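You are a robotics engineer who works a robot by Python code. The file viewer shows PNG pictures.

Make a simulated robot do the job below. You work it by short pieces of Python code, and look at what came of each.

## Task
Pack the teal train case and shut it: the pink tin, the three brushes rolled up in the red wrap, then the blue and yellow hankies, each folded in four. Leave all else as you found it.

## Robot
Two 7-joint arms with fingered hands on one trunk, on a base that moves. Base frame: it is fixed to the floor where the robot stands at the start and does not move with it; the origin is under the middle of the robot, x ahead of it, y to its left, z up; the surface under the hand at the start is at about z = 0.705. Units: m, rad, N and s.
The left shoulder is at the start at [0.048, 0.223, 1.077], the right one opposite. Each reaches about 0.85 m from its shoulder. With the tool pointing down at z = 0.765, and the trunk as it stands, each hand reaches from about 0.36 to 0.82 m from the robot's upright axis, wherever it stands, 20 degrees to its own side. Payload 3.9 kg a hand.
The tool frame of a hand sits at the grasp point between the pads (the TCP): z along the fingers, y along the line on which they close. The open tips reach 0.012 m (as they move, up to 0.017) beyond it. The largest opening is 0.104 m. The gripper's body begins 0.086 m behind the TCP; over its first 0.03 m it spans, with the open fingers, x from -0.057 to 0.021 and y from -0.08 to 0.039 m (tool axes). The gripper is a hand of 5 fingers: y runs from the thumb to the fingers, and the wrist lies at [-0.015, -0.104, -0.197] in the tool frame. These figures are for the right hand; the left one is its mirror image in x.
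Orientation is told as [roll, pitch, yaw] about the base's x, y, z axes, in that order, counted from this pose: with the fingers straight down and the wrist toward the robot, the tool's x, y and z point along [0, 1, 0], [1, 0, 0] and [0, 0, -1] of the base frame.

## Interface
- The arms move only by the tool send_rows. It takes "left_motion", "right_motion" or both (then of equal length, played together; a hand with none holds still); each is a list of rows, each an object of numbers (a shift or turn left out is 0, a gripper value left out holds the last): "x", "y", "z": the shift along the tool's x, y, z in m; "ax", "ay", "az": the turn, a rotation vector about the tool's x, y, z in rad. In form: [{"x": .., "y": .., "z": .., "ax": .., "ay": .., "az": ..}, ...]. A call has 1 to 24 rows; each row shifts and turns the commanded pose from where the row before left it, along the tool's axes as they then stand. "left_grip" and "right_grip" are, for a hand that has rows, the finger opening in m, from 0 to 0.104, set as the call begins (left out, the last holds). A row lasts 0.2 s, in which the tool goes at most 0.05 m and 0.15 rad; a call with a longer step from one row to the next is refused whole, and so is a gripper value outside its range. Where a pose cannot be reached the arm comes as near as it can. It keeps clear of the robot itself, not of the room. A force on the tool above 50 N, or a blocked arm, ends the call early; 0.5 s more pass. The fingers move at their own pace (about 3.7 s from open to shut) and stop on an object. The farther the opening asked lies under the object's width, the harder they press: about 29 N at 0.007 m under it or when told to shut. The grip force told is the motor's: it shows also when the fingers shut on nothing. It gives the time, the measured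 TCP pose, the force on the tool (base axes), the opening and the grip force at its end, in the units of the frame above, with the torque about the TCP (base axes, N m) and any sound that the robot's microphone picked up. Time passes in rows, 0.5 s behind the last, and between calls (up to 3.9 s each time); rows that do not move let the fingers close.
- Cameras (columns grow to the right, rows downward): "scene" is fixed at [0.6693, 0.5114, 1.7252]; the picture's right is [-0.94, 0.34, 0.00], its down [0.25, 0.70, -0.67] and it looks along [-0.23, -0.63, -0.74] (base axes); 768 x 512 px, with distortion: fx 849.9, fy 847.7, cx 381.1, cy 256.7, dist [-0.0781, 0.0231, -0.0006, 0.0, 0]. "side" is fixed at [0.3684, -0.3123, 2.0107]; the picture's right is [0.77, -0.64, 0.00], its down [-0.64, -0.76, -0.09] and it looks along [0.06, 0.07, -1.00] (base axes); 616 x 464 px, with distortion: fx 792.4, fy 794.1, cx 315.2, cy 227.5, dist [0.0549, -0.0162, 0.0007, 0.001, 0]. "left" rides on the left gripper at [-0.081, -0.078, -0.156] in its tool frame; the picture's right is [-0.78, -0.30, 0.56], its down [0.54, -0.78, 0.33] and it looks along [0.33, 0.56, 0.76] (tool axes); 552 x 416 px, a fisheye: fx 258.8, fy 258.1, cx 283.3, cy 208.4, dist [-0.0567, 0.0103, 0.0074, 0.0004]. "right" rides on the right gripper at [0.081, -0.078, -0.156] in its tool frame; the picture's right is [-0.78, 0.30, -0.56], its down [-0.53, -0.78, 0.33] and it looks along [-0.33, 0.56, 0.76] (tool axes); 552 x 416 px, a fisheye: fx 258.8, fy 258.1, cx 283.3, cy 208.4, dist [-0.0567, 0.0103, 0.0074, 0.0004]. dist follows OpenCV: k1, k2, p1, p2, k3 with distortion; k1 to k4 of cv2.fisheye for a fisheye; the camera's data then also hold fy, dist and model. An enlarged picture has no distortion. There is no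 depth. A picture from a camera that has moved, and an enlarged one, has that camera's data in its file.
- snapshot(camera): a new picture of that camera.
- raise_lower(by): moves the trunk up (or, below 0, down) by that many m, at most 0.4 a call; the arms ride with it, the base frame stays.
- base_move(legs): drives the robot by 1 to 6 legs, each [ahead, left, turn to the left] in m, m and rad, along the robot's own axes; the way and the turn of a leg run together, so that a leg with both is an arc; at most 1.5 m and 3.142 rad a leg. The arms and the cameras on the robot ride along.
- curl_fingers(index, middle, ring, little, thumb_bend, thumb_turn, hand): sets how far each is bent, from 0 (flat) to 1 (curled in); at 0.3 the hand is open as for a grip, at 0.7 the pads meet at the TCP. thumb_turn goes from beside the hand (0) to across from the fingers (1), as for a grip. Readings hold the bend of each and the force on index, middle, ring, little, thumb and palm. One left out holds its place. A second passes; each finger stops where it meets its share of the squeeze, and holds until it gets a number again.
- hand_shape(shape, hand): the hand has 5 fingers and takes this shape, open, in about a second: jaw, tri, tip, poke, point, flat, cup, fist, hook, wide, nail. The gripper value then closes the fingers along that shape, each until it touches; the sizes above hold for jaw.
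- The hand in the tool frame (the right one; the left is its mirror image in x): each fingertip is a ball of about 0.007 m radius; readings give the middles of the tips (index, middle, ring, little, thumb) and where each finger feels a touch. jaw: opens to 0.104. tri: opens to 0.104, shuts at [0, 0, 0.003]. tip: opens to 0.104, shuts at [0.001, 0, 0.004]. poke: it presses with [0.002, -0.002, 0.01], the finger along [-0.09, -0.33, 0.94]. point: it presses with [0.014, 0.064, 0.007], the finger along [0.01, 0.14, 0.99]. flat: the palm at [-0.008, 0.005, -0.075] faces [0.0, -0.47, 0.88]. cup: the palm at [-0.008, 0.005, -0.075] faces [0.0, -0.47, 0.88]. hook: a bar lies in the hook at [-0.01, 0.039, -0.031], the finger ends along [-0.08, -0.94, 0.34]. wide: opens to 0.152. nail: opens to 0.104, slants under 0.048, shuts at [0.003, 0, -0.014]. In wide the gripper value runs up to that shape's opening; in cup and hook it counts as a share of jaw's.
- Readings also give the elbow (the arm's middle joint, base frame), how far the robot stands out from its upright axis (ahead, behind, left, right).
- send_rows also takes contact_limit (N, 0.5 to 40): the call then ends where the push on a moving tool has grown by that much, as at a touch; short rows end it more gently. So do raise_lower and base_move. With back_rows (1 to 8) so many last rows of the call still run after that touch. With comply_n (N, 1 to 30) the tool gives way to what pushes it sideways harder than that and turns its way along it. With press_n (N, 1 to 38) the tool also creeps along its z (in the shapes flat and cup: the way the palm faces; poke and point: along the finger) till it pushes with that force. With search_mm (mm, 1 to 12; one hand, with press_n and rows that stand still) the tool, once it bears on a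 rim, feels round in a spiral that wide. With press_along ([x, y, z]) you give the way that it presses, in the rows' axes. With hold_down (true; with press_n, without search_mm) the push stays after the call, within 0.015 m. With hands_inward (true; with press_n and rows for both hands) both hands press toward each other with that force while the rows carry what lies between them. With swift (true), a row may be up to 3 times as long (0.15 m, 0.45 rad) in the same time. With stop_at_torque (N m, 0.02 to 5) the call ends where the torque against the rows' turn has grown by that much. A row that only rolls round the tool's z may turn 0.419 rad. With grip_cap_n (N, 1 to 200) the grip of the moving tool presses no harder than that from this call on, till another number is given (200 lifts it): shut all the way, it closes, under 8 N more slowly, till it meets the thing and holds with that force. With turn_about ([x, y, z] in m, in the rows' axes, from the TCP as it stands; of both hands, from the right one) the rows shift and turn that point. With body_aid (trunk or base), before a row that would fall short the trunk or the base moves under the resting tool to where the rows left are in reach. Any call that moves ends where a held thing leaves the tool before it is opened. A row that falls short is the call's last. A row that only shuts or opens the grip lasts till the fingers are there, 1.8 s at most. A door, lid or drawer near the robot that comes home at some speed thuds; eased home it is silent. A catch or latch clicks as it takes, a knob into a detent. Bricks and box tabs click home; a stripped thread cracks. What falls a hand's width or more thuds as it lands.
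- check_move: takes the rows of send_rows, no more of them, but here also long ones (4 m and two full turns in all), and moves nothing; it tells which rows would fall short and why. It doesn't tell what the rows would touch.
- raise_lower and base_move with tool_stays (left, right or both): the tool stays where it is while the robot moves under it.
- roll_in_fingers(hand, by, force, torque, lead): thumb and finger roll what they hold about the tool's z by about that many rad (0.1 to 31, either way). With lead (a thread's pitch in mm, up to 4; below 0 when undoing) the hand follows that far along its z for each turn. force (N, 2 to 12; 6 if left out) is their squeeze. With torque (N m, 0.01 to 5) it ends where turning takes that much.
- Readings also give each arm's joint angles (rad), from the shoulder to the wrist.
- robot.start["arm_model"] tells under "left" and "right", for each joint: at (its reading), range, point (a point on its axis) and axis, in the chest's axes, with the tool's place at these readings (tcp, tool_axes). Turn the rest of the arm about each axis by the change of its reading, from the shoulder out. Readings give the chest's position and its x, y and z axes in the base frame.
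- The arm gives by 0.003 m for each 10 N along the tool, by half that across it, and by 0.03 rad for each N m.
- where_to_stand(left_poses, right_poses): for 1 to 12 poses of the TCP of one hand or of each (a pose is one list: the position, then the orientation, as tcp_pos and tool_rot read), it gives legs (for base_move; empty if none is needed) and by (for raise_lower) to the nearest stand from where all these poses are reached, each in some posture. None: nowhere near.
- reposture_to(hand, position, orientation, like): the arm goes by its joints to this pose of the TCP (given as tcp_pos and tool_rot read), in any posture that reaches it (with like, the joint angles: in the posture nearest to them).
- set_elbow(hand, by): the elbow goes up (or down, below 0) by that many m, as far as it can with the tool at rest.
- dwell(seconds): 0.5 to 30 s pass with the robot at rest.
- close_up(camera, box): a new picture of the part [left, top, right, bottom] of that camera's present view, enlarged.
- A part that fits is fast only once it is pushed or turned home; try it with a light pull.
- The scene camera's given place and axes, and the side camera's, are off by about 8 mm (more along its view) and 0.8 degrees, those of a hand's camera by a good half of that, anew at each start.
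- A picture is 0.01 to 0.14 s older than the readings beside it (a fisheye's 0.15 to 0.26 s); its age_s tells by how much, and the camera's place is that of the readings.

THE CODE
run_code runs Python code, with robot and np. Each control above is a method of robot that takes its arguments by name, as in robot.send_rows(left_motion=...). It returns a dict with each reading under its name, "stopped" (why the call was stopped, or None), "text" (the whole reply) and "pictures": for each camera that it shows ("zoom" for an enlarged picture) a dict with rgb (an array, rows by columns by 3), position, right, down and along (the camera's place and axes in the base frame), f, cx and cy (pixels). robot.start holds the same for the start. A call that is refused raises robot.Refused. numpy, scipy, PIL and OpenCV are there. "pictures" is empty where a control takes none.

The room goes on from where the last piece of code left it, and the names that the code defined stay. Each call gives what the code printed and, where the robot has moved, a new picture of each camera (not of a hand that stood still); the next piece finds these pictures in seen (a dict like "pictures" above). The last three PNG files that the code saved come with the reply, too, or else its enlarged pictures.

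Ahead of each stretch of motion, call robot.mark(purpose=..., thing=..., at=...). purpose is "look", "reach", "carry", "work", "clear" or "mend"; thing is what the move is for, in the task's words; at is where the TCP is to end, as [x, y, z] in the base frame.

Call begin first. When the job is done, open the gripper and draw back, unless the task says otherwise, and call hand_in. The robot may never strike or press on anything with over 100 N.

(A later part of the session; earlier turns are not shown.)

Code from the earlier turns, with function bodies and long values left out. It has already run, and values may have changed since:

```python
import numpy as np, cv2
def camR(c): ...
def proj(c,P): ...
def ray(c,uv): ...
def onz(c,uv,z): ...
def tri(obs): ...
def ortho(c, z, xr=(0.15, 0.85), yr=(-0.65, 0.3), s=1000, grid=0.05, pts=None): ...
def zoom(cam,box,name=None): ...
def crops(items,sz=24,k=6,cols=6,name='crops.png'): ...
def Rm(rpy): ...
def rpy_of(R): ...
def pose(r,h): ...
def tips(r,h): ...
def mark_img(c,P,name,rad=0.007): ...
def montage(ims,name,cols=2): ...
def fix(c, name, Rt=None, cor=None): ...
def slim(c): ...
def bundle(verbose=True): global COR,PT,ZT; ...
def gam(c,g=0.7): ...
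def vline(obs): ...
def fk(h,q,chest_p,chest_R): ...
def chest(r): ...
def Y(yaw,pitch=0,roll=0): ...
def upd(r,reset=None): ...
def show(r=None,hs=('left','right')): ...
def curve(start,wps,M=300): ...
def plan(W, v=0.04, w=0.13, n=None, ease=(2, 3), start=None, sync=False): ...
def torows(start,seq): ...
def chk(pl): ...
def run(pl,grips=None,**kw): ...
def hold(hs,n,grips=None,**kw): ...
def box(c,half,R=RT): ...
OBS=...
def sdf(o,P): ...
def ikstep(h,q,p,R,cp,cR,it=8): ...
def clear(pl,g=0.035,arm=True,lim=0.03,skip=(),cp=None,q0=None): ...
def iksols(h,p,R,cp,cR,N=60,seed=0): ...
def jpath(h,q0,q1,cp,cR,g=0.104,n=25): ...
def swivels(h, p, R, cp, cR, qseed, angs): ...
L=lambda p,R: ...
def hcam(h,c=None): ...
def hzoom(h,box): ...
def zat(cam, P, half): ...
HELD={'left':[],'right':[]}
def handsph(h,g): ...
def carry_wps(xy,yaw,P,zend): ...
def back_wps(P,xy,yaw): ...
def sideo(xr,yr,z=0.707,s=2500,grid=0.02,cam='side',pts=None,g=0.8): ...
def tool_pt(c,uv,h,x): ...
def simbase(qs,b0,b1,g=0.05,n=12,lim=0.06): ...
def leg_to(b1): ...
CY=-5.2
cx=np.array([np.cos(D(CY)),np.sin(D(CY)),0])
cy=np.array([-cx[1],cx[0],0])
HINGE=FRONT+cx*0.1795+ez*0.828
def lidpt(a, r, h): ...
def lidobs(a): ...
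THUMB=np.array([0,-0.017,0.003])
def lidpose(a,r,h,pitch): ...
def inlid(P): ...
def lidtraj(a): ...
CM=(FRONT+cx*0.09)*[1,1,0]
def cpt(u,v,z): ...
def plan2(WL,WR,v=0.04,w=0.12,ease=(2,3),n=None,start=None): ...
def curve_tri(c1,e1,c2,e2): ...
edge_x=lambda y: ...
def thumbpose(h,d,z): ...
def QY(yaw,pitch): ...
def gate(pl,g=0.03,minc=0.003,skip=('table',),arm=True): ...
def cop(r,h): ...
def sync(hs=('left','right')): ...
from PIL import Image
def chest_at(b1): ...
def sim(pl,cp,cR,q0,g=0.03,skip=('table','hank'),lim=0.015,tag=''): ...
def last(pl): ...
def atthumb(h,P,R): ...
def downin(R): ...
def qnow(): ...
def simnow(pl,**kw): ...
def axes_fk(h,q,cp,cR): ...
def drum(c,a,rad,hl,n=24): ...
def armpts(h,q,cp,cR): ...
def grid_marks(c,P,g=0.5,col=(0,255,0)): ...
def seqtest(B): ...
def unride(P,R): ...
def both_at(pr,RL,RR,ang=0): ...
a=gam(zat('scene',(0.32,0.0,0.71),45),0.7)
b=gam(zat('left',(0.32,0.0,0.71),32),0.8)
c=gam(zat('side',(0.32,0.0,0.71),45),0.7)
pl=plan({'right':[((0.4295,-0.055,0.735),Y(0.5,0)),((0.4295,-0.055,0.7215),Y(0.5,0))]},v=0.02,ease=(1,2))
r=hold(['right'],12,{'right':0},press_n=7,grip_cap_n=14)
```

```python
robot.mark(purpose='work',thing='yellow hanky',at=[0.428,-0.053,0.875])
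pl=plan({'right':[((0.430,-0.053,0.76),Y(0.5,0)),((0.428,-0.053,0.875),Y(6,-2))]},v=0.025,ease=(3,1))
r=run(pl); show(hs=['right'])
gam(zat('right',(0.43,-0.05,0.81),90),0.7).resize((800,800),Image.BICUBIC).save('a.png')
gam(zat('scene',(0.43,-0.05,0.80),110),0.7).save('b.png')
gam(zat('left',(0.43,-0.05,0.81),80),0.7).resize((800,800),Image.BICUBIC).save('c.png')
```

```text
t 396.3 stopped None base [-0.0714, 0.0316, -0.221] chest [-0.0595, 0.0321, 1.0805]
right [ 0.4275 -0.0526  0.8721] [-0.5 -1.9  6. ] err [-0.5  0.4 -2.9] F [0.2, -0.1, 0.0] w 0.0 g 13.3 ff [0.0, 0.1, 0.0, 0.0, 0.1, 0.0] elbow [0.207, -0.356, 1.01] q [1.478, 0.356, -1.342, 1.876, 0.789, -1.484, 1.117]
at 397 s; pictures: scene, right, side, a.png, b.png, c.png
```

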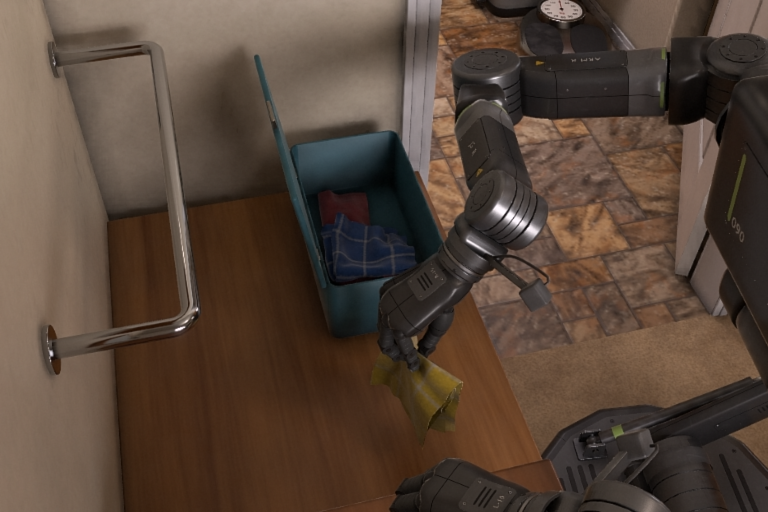

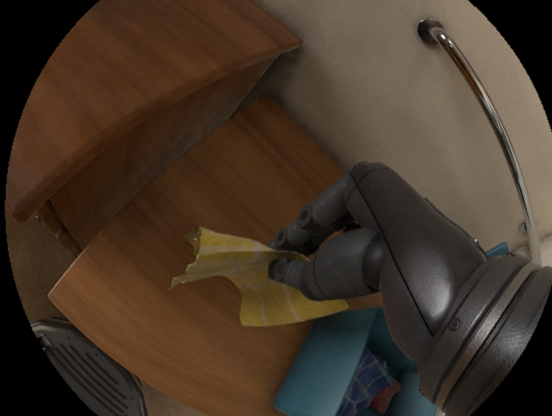

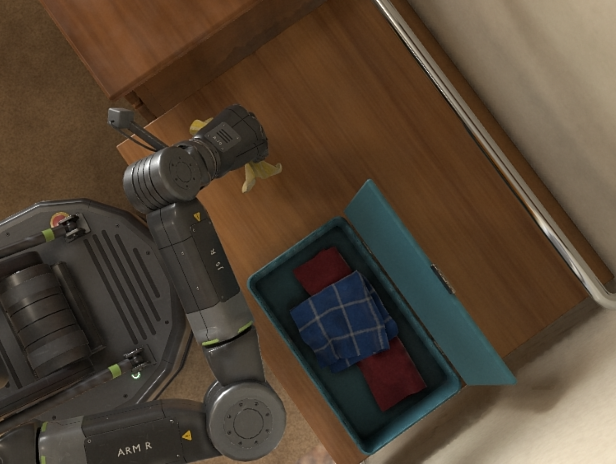

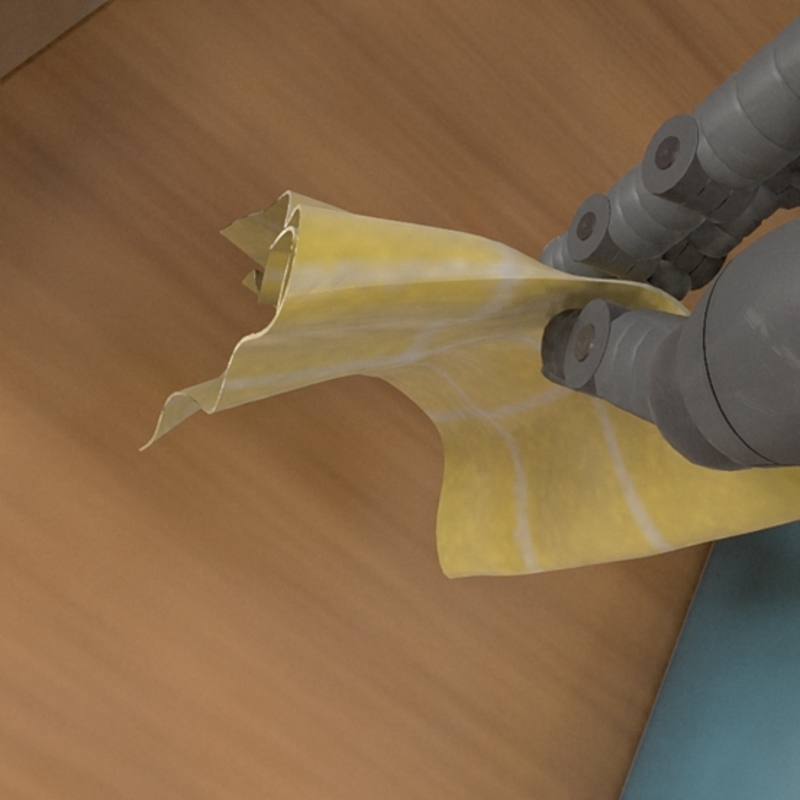

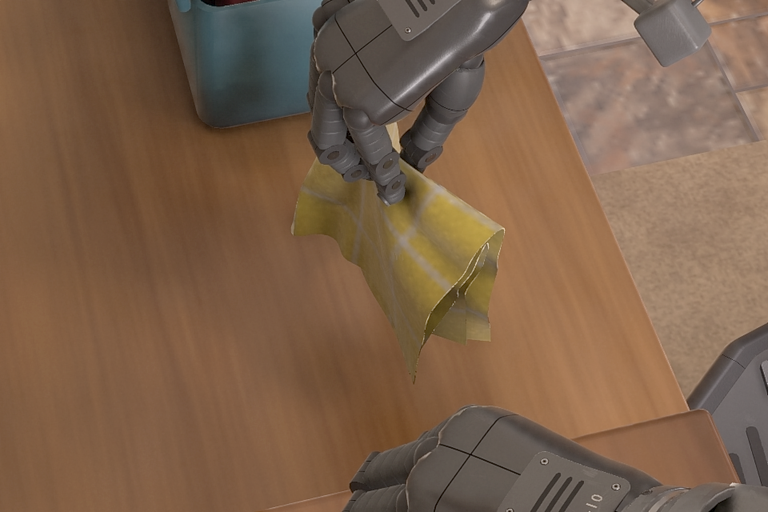

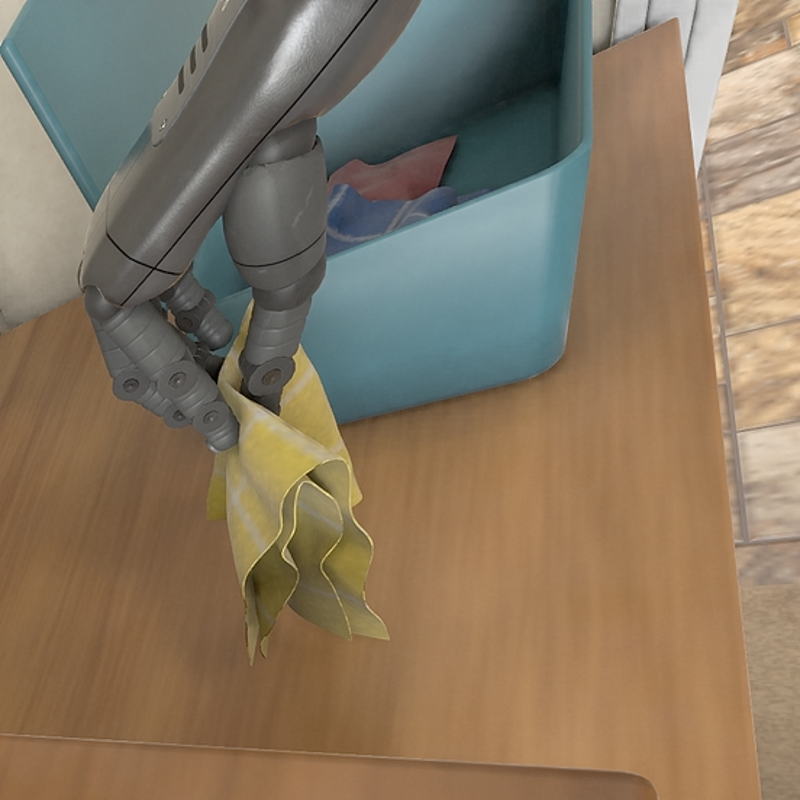

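```python
W=[((0.41,-0.10,0.955),Y(35,-4)),((0.39,-0.20,0.985),Y(66,-3)),(cpt(-0.002,0.05,0.982),Y(85,3)),(cpt(-0.002,-0.035,0.957),Y(85,9)),(cpt(-0.002,-0.052,0.908),Y(85,13))]
pl=plan({'right':W},v=0.03,w=0.11,ease=(1,3))
q=simnow(pl,g=0.0,lim=0.04); rr=chk(pl)
W2=[(cpt(0.002,-0.058,0.868),Y(85,14)),(cpt(0.003,-0.043,0.845),Y(85,16)),(cpt(0.004,0.015,0.798),Y(85,20)),(cpt(0.004,0.066,0.765),Y(85,23))]
pl2=plan({'right':W2},v=0.018,ease=(1,3),start=last(pl))
q2=simnow(pl2,q0=q,g=0.03,lim=0.04)
print(HELD)
```

```text
r 21 {'frame': (0.036, 'fore', 20)} ik 0.000 marg (0.16, 6) dq 0.18 elb [ 0.09 -0.48  1.05] q [ 1.52  0.9  -1.09  1.21  1.76 -1.77 -1.35]
every row is in reach
right fingertips at the last pose, as now bent (base frame): [[0.362, -0.427, 0.901], [0.381, -0.428, 0.9], [0.397, -0.432, 0.905], [0.413, -0.43, 0.918], [0.369, -0.44, 0.904]]
 r 13 {'rwall': (0.038, 'wrist', 1), 'frame': (0.034, 'fore', 0), 'lid': (0.026, 'palm', 12), 'cB': (0.019, 'palm', 12), 'cL': (0.015, 'pip', 12)} ik 0.000 marg (0.25, 6) dq 0.04 elb [ 0.12 -0.45  0.99] q [ 1.32  0.73 -1.24  1.44  1.5  -1.47 -1.05]
{'left': [], 'right': []}
at 397 s; pictures: scene, side
```

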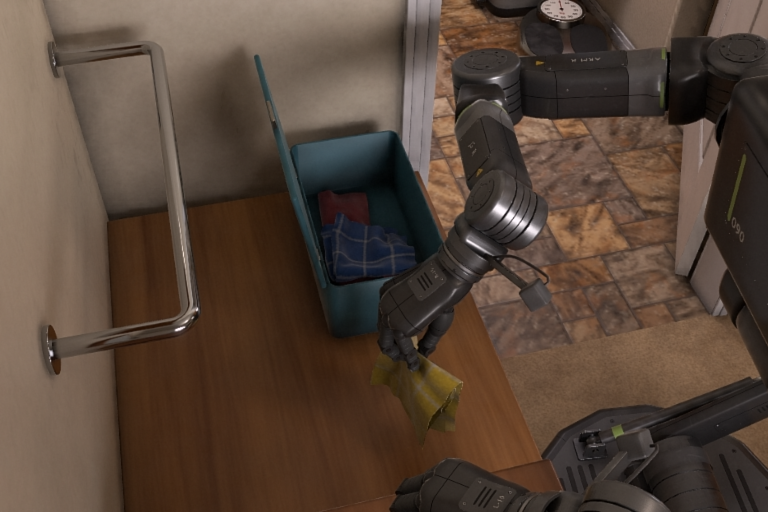

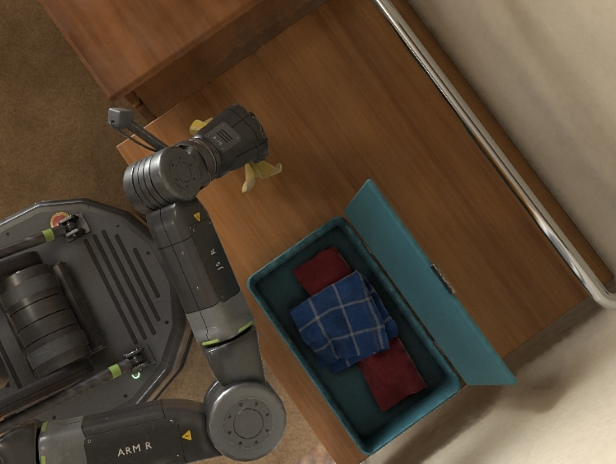

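```python
robot.mark(purpose='carry',thing='yellow hanky',at=list(cpt(0.004,0.066,0.765)))
r=run(pl); show(hs=['right'])
P=cpt(0,-0.05,0.82)
gam(zat('right',P,100),0.6).resize((800,800),Image.BICUBIC).save('a.png')
gam(zat('scene',P,110),0.6).save('b.png')
gam(zat('left',P,50),0.6).resize((800,800),Image.BICUBIC).save('c.png')
```

```text
t 401.9 stopped None base [-0.0714, 0.0316, -0.221] chest [-0.0597, 0.0304, 1.0803]
right [ 0.37   -0.4306  0.9057] [ 0.1 13.2 84.8] err [-1.3 -0.2 -2.3] F [0.7, -0.3, -0.2] w 0.0 g 13.7 ff [0.1, 0.1, 0.1, 0.0, 0.0, 0.0] elbow [0.086, -0.482, 1.0441] q [1.515, 0.899, -1.075, 1.227, 1.756, -1.773, -1.332]
at 403 s; pictures: scene, right, side, a.png, b.png, c.png
```

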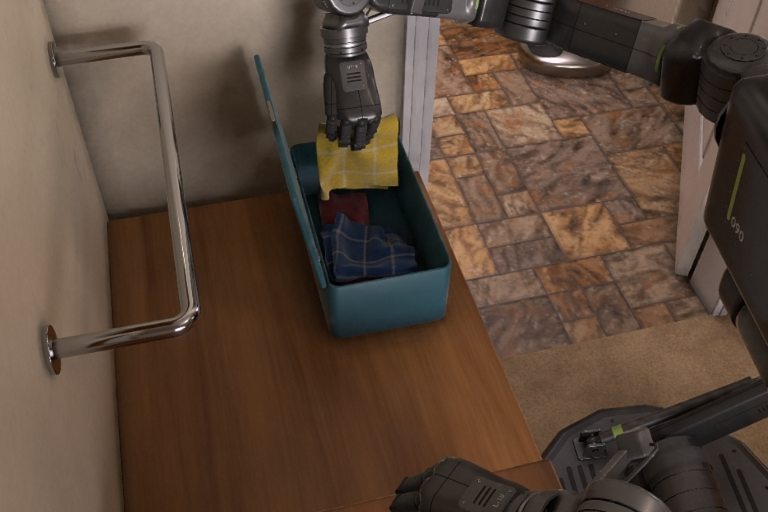

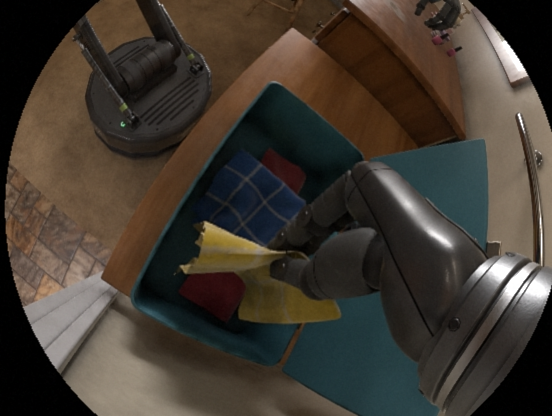

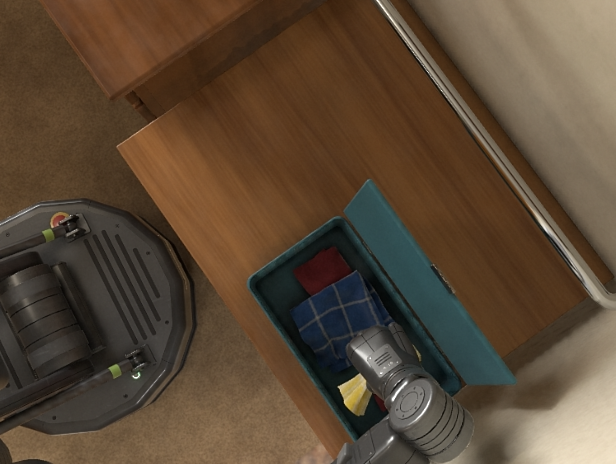

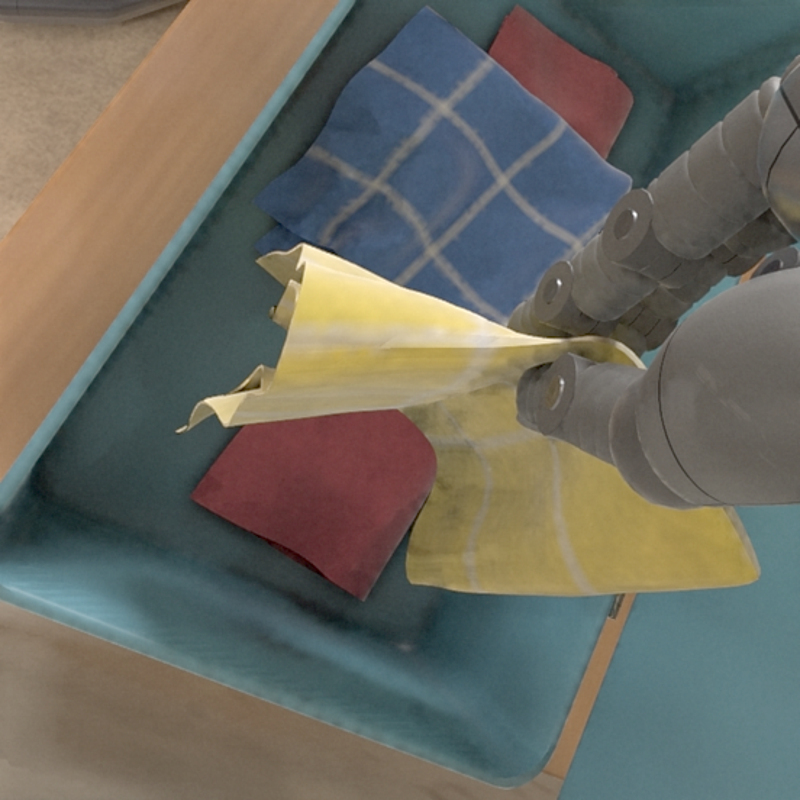

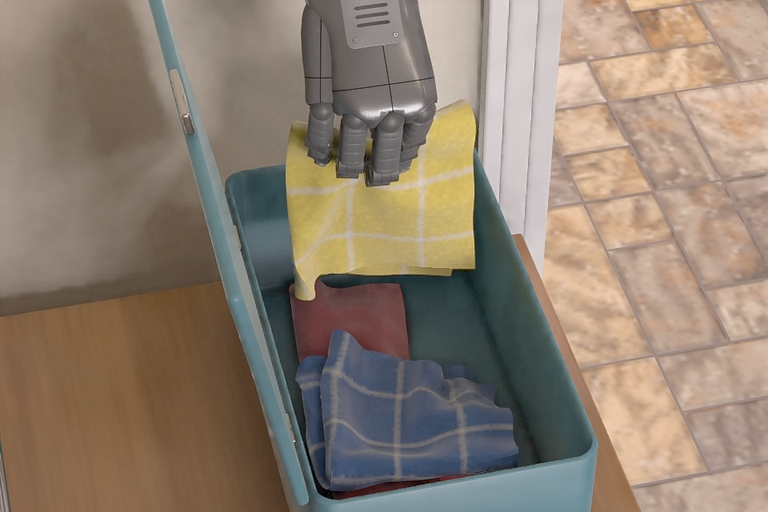

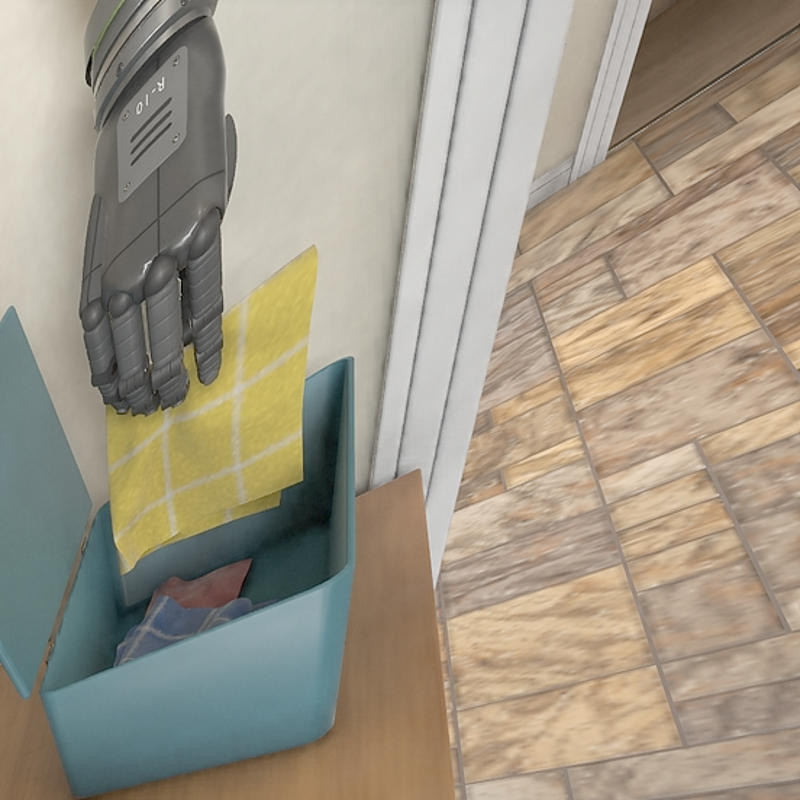

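```python
zs=zat('scene',P,110); zl=zat('left',P,50); zr=zat('right',P,100)
print(zs['rgb'].shape,zl['rgb'].shape,zr['rgb'].shape)
k=zl['rgb'].shape[0]/800; kr=zr['rgb'].shape[0]/800
def uvz(X): 
    d=np.array(X)-CM; return np.array([d@cx,d@cy,X[2]]).round(3)
for name,obs in {'front corner':[(zs,(475,268)),(zl,(303*k,482*k))],'back corner':[(zs,(305,299)),(zl,(125*k,572*k))],'front top':[(zs,(470,102)),(zl,(316*k,246*k))],'2nd corner':[(zs,(452,275)),(zl,(279*k,505*k))],
   'blue peak':[(zs,(340,331)),(zl,(163*k,597*k))]}.items():
    try:
        X=tri(obs)
    except Exception as e:
        X=tri(*obs)
    print(name,X, uvz(X[0] if isinstance(X,tuple) else X))
```

```text
(512, 768, 3) (552, 552, 3) (552, 552, 3)
front corner (array([ 0.3075, -0.4272,  0.7937]), array([0.0018, 0.0018])) [-0.066 -0.055  0.794]
back corner (array([ 0.4279, -0.4321,  0.7968]), array([0.0019, 0.0019])) [ 0.054 -0.049  0.797]
front top (array([ 0.3058, -0.4514,  0.9177]), array([0.0014, 0.0014])) [-0.065 -0.079  0.918]
2nd corner (array([ 0.3203, -0.4381,  0.7814]), array([0.0018, 0.0018])) [-0.052 -0.064  0.781]
blue peak (array([ 0.4023, -0.4377,  0.7537]), array([0.0024, 0.0024])) [ 0.029 -0.057  0.754]
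at 403 s; pictures: 719_zoom.png, 721_zoom.png, 723_zoom.png
```

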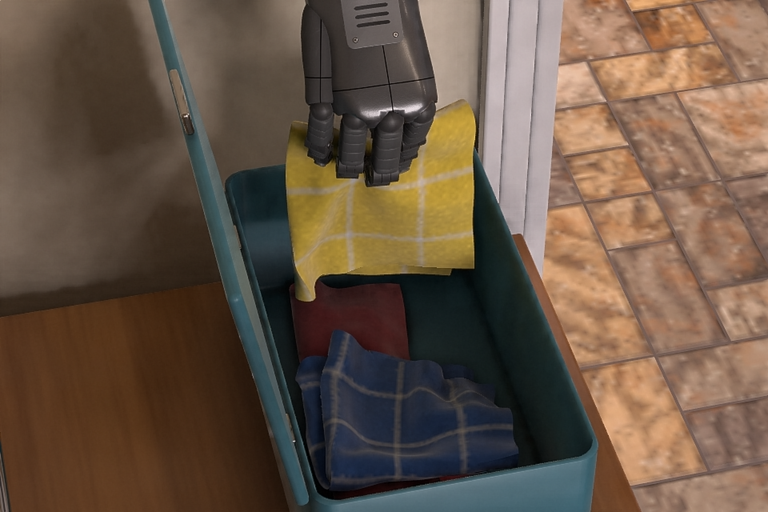

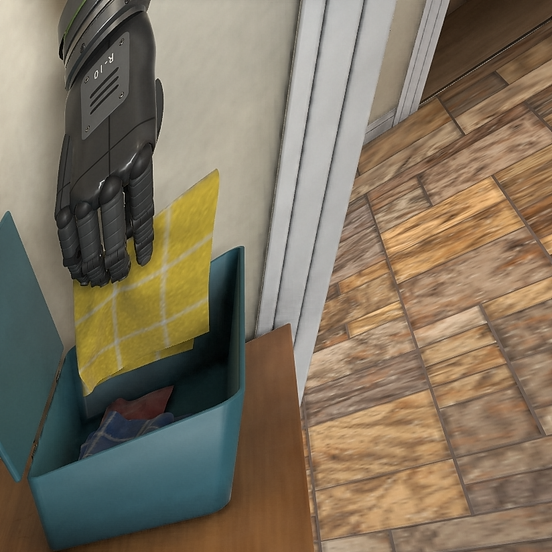

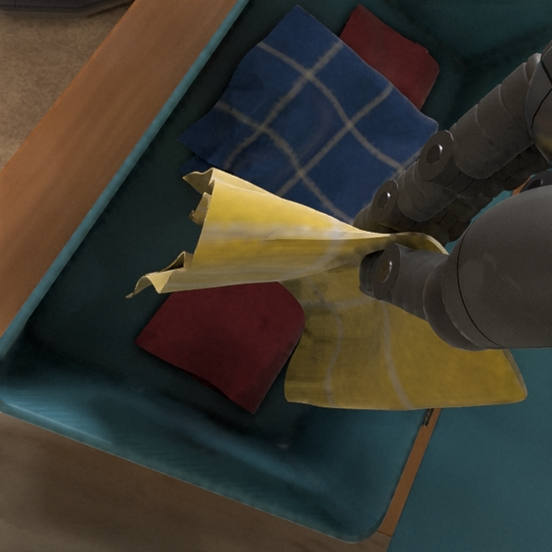

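```python
W2=[(cpt(0.001,-0.050,0.870),Y(85,14)),(cpt(0.002,-0.032,0.845),Y(85,16)),(cpt(0.003,0.022,0.801),Y(85,19)),(cpt(0.003,0.071,0.767),Y(85,21))]
pl2=plan({'right':W2},v=0.018,ease=(1,3))
q2=simnow(pl2,g=0.03,lim=0.04); rr=chk(pl2); assert 'every row is in reach' in rr['text']
r=run(pl2); show(hs=['right'])
P=cpt(0,0.01,0.745)
gam(zat('right',P,110),0.55).resize((800,800),Image.BICUBIC).save('a.png')
gam(zat('scene',P,80),0.55).save('b.png')
gam(zat('side',P,100),0.6).save('c.png')
```

```text
r 13 {'frame': (0.035, 'fore', 0), 'lid': (0.027, 'palm', 12), 'cB': (0.02, 'palm', 12), 'cL': (0.01, 'pip', 12)} ik 0.000 marg (0.25, 6) dq 0.04 elb [ 0.12 -0.45  0.98] q [ 1.31  0.74 -1.22  1.45  1.52 -1.47 -1.06]
every row is in reach
right fingertips at the last pose, as now bent (base frame): [[0.379, -0.306, 0.76], [0.398, -0.308, 0.76], [0.414, -0.311, 0.764], [0.43, -0.307, 0.775], [0.387, -0.318, 0.764]]
t 405.7 stopped None base [-0.0714, 0.0316, -0.221] chest [-0.0602, 0.031, 1.0818]
right [ 0.3866 -0.309   0.7648] [-0.2 21.2 84.8] err [-0.9 -0.7 -2.2] F [1.2, -0.7, 0.3] w 0.0 g 13.9 ff [0.0, 0.0, 0.0, 0.0, 0.1, 0.0] elbow [0.115, -0.448, 0.981] q [1.292, 0.735, -1.204, 1.454, 1.497, -1.47, -1.051]
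at 406 s; pictures: scene, right, side, a.png, b.png, c.png
```

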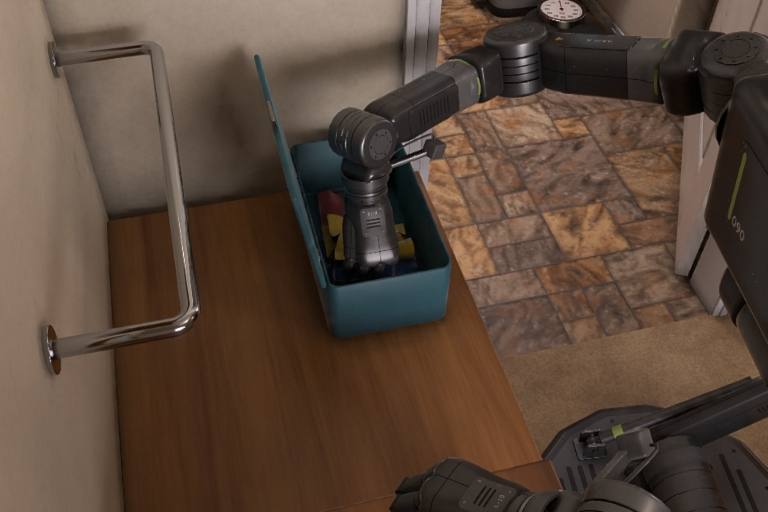

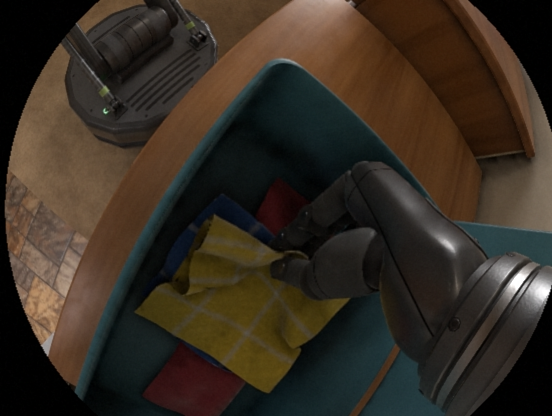

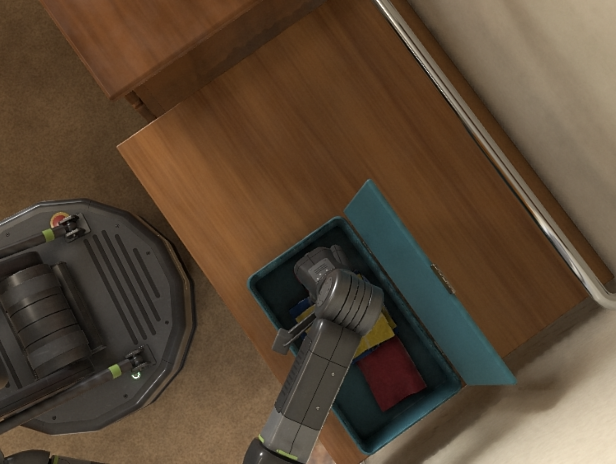

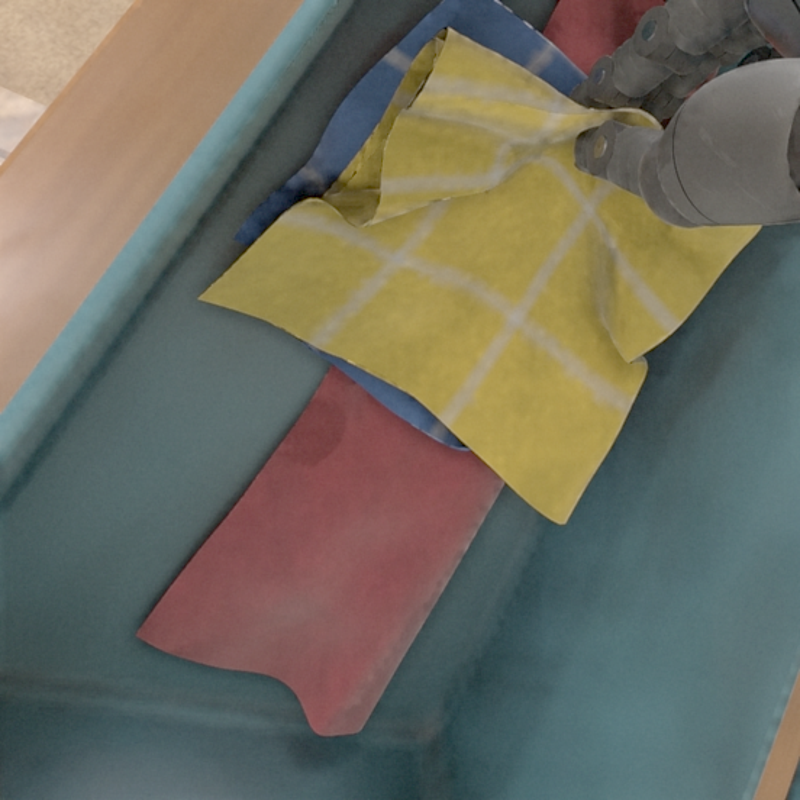

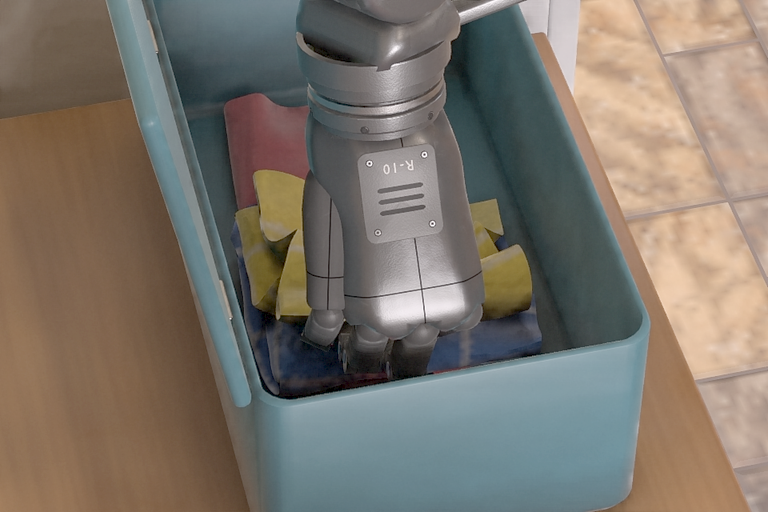

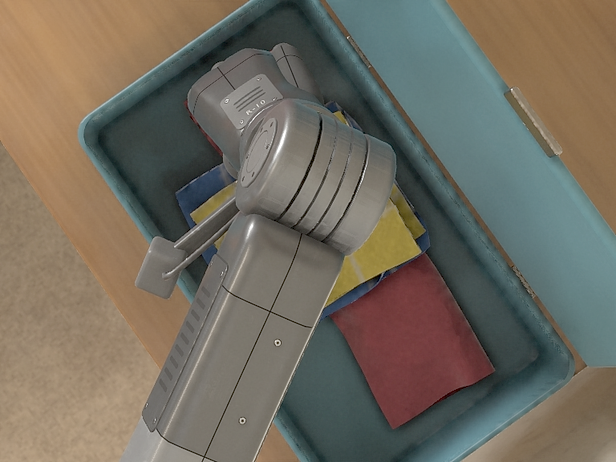

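```python
p1=plan({'right':[(cpt(0.003,0.080,0.765),Y(85,12))]},n=6,ease=(0,0))
q=simnow(p1,g=0.03,lim=0.04)
p2=plan({'right':[(cpt(0.003,0.088,0.772),Y(85,6)),(cpt(0.003,0.090,0.80),Y(85,4)),(cpt(0.002,0.090,0.875),Y(85,2))]},v=0.025,ease=(2,2),start=last(p1))
q=simnow(p2,q0=q,g=0.03,lim=0.04)
for s in (p1['right'][-1],p2['right'][1]):
    p,R=s; names,A,rad=handsph('right',0.03); Pp=p+A@R.T
    print({o:(round(float((sdf(OBS[o],Pp)-rad).min()),3),names[int((sdf(OBS[o],Pp)-rad).argmin())]) for o in('cL','cR','cF','cB','lid')})
```

```text
r 6 {'cB': (0.021, 'pip', 5), 'cL': (0.005, 'pip', 5), 'lid': (0.027, 'palm', 0)} ik 0.000 marg (0.54, 6) dq 0.03 elb [ 0.11 -0.45  0.97] q [ 1.24  0.75 -1.14  1.4   1.62 -1.43 -1.15]
 r 7 {'cB': (0.021, 'pip', 1), 'cL': (0.0, 'pip', 1), 'lid': (0.028, 'pip', 1)} ik 0.000 marg (0.45, 6) dq 0.07 elb [ 0.11 -0.46  1.01] q [ 1.36  0.79 -1.02  1.42  1.84 -1.56 -1.1 ]
{'cL': (0.005, 'pip'), 'cR': (0.168, 'wrist'), 'cF': (0.064, 'palm'), 'cB': (0.021, 'pip'), 'lid': (0.028, 'palm')}
{'cL': (0.0, 'pip'), 'cR': (0.16, 'wrist'), 'cF': (0.066, 'pip'), 'cB': (0.021, 'pip'), 'lid': (0.028, 'pip')}
at 406 s; pictures: none, as the robot has not moved
```

```python
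p1=plan({'right':[(cpt(0.003,0.077,0.765),Y(85,12))]},n=6,ease=(0,0))
q=simnow(p1,g=0.024,lim=0.04)
p2=plan({'right':[(cpt(0.003,0.081,0.772),Y(85,6)),(cpt(0.003,0.082,0.80),Y(85,4)),(cpt(0.002,0.082,0.875),Y(85,2))]},v=0.025,ease=(2,2),start=last(p1))
q=simnow(p2,q0=q,g=0.024,lim=0.04)
robot.mark(purpose='clear',thing='yellow hanky',at=list(cpt(0.002,0.082,0.875)))
r=run(p1,{'right':0.024}); show(hs=['right'])
gam(zat('right',P,110),0.55).resize((800,800),Image.BICUBIC).save('a.png')
r=run(p2); show(hs=['right'])
gam(zat('right',P,80),0.55).resize((800,800),Image.BICUBIC).save('b.png')
gam(zat('scene',P,80),0.55).save('c.png')
```

```text
r 6 {'cB': (0.021, 'pip', 5), 'cL': (0.01, 'pip', 5), 'lid': (0.027, 'palm', 0)} ik 0.000 marg (0.54, 6) dq 0.03 elb [ 0.11 -0.45  0.97] q [ 1.24  0.76 -1.14  1.4   1.63 -1.43 -1.16]
 r 7 {'cB': (0.021, 'pip', 1), 'cL': (0.009, 'pip', 0), 'lid': (0.028, 'pip', 1)} ik 0.000 marg (0.44, 6) dq 0.07 elb [ 0.11 -0.46  1.01] q [ 1.36  0.8  -1.01  1.41  1.84 -1.57 -1.12]
t 407.6 stopped None base [-0.0714, 0.0316, -0.221] chest [-0.0602, 0.031, 1.0818]
right [ 0.3875 -0.3022  0.7629] [ 0.1 12.2 84.9] err [-0.5  0.1 -2.1] F [0.8, -0.2, -0.1] w 0.025 g 0.0 ff [0.0, 0.1, 0.0, 0.1, 0.0, 0.0] elbow [0.105, -0.451, 0.972] q [1.241, 0.754, -1.136, 1.407, 1.618, -1.431, -1.147]
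t 409.4 stopped None base [-0.0714, 0.0316, -0.221] chest [-0.0603, 0.031, 1.0818]
right [ 0.3868 -0.2969  0.8726] [-0.1  2.4 84.9] err [-0.7  0.4 -2.4] F [0.1, -0.2, -0.3] w 0.025 g 0.0 ff [0.0, 0.0, 0.1, 0.0, 0.1, 0.1] elbow [0.104, -0.463, 1.006] q [1.36, 0.799, -1.019, 1.422, 1.834, -1.564, -1.112]
at 409 s; pictures: scene, right, side, a.png, b.png, c.png
```

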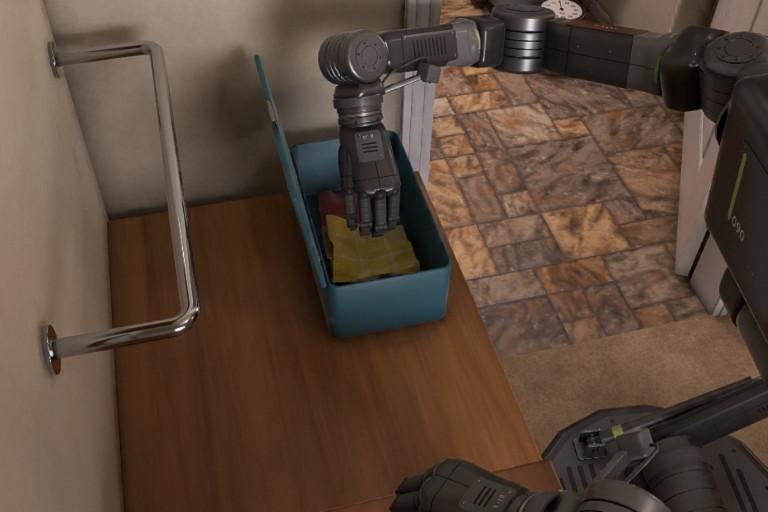

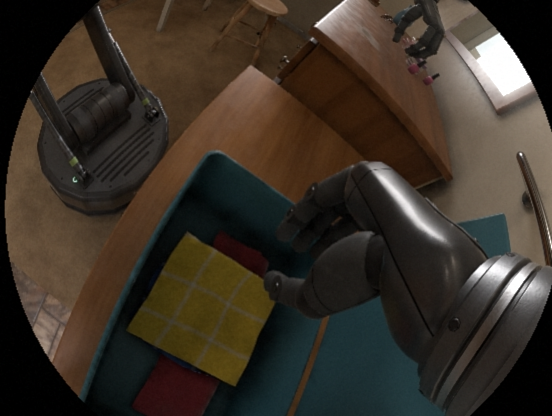

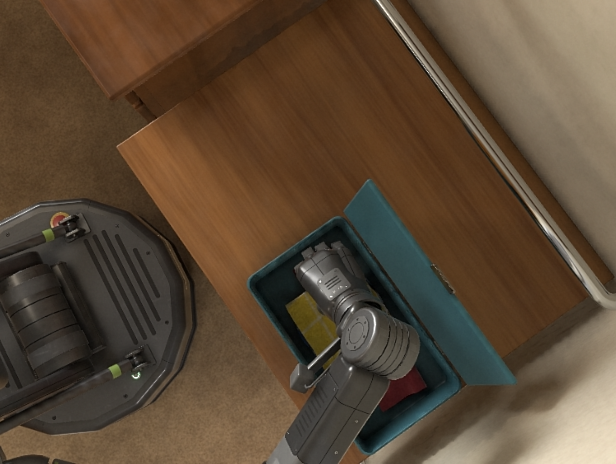

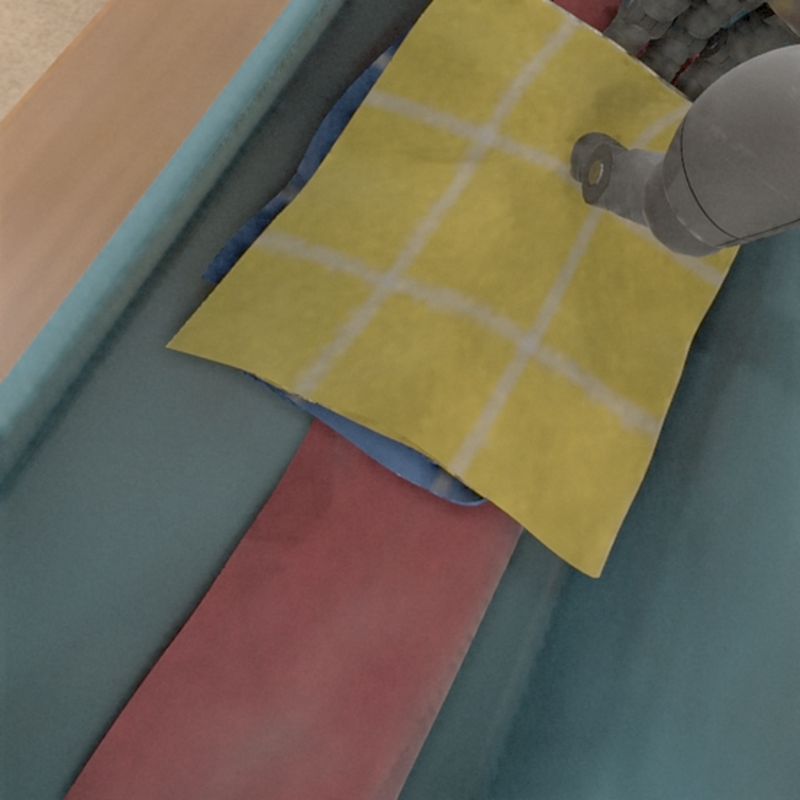

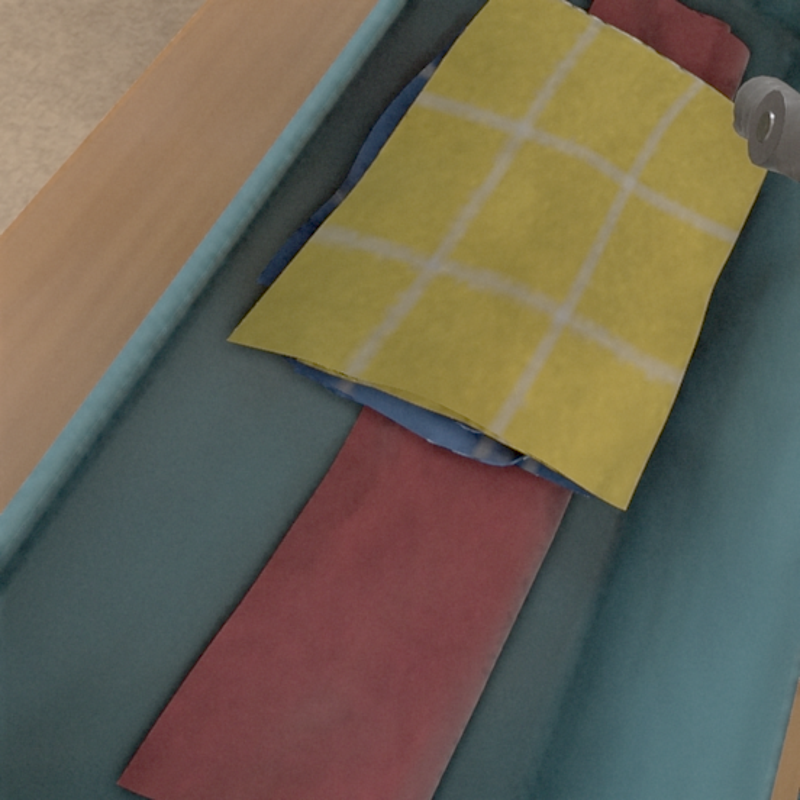

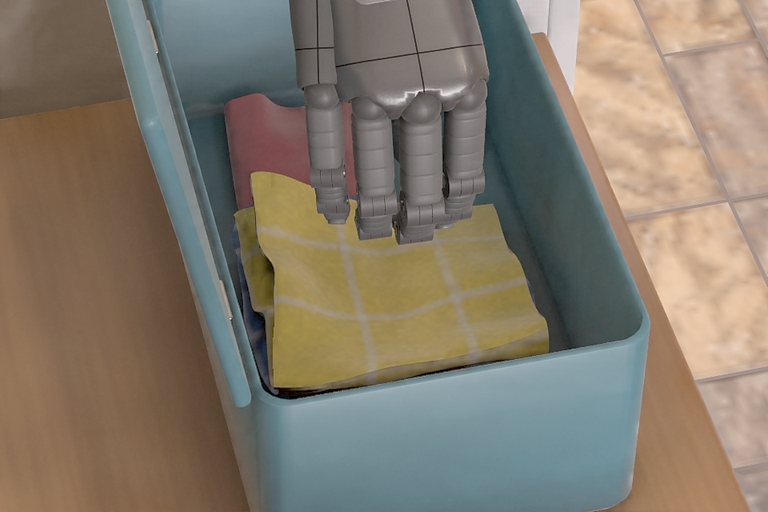

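```python
print(THUMB,CY,HINGE,cx,cy)
print(OBS['lid'])
T=lidpt(101.5,0.186,0.004)
print(T)
gam(zat('scene',T,40),0.7).save('a.png'); gam(zat('side',T,40),0.7).save('b.png'); gam(zat('left',T,30),0.7).resize((700,700),Image.BICUBIC).save('c.png')
```

```text
[ 0.    -0.017  0.003] -5.2 [ 0.4672 -0.3869  0.828 ] [ 0.9959 -0.0906  0.    ] [0.0906 0.9959 0.    ]
('box', array([ 0.488 , -0.3888,  0.9156]), array([0.09 , 0.158, 0.003]), array([[ 0.1985,  0.0906,  0.9759],
       [-0.0181,  0.9959, -0.0888],
       [ 0.9799,  0.    , -0.1994]]))
[ 0.508  -0.3906  1.0095]
at 409 s; pictures: a.png, b.png, c.png
```

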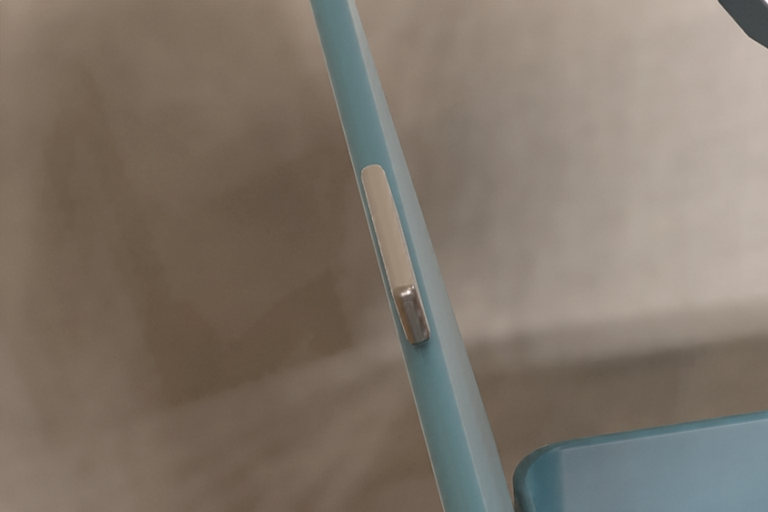

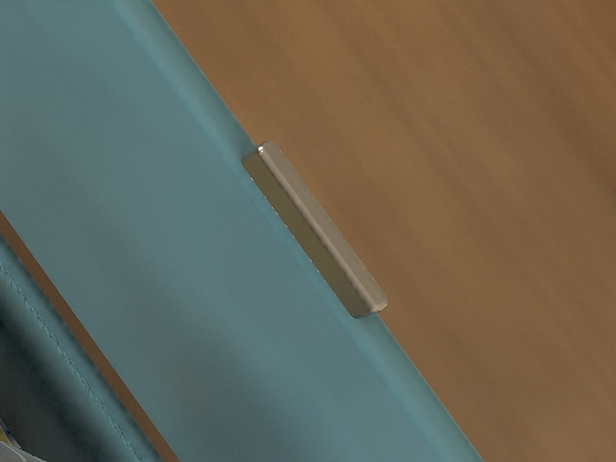

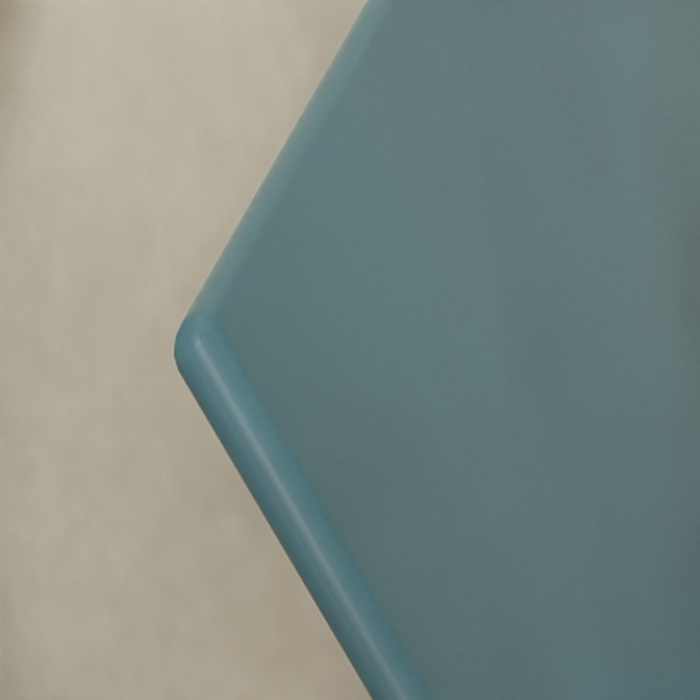

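```python
zs=zat('scene',T,40); zd=zat('side',T,40)
for nm,o in {'left top':[(zs,(405,289)),(zd,(267,146))],'right top':[(zs,(373,168)),(zd,(381,306))],'left root front':[(zs,(422,338)),(zd,(243,158))]}.items():
    X,e=tri(o); print(nm,X.round(4),e.round(4),inlid(X))
FT=np.array([-0.0025,0.0205,0.004])
def fpose(a,r,h,pitch,v=0.0):
    R=Y(CY,pitch); return lidpt(a,r,h)+cy*v-R@FT,R
A0=101.5
def pit(a,p0=0,p1=-55): return p1+(p0-p1)*a/A0
import copy
lid0=OBS['lid']
for p0,p1 in [(0,-55),(-6,-55),(-6,-45)]:
    R0=Y(CY,p0)
    app=[((0.39,-0.30,0.95),Y(68,-4)),((0.425,-0.34,1.035),Y(30,-10)),(fpose(A0,0.225,0.008,p0-6)[0]+[-0.01,0,0],Y(CY+4,p0-6)),fpose(A0,0.205,0.021,p0-2),fpose(A0,0.172,0.021,p0)]
    pa=plan({'right':app},v=0.035,w=0.13)
    q=simnow(pa,g=0.025,lim=0.03,tag='app')
    arc=[fpose(a,0.172-0.006*(1-a/A0),0.014,pit(a,p0,p1)) for a in np.linspace(A0-6,0,12)]
    pb=plan({'right':arc},v=0.02,w=0.1,start=last(pa))
    q=simnow(pb,q0=q,g=0.025,lim=0.03,skip=('table','hank','lid'),tag='arc')
```

```text
left top [ 0.5103 -0.3687  1.0194] [0.001 0.001] (0.1958, 102.2, 0.022)
right top [ 0.5064 -0.4108  1.0188] [0.0009 0.0009] (0.1953, 102.2, -0.0203)
left root front [ 0.5072 -0.3683  1.0061] [0.0003 0.0003] (0.1822, 102.1, 0.0222)
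app r 17 {'lid': (0.006, 'tip', 16)} ik 0.000 marg (0.45, 6) dq 0.13 elb [ 0.13 -0.46  1.08] q [ 1.67  0.76 -1.12  1.35  1.14 -1.4   0.48]
arc r 18 {'cF': (0.003, 'tip', 17)} ik 0.000 marg (0.06, 4) dq 0.30 elb [-0.11 -0.52  1.04] q [ 0.8   1.48 -1.59  2.26 -1.16 -1.1   2.36]
app r 18 {'lid': (0.005, 'tip', 16)} ik 0.000 marg (0.46, 6) dq 0.15 elb [ 0.1  -0.47  1.05] q [ 1.56  0.86 -1.08  1.59  0.94 -1.28  0.72]
arc r 18 {'cF': (-0.001, 'tip', 17)} ik 0.000 marg (0.05, 4) dq 0.25 elb [-0.1  -0.51  1.01] q [ 0.63  1.39 -1.47  2.22 -1.24 -1.24  2.42]
app r 19 {'lid': (0.002, 'tip', 17)} ik 0.000 marg (0.46, 6) dq 0.17 elb [ 0.09 -0.48  1.04] q [ 1.49  0.88 -1.05  1.69  0.77 -1.27  0.9 ]
arc r 18 {'cF': (-0.0, 'tip', 15)} ik 0.000 marg (0.02, 4) dq 0.20 elb [-0.1  -0.51  1.01] q [ 0.6   1.39 -1.4   2.29 -1.08 -1.24  2.35]
at 409 s; pictures: 743_zoom.png, 744_zoom.png
```

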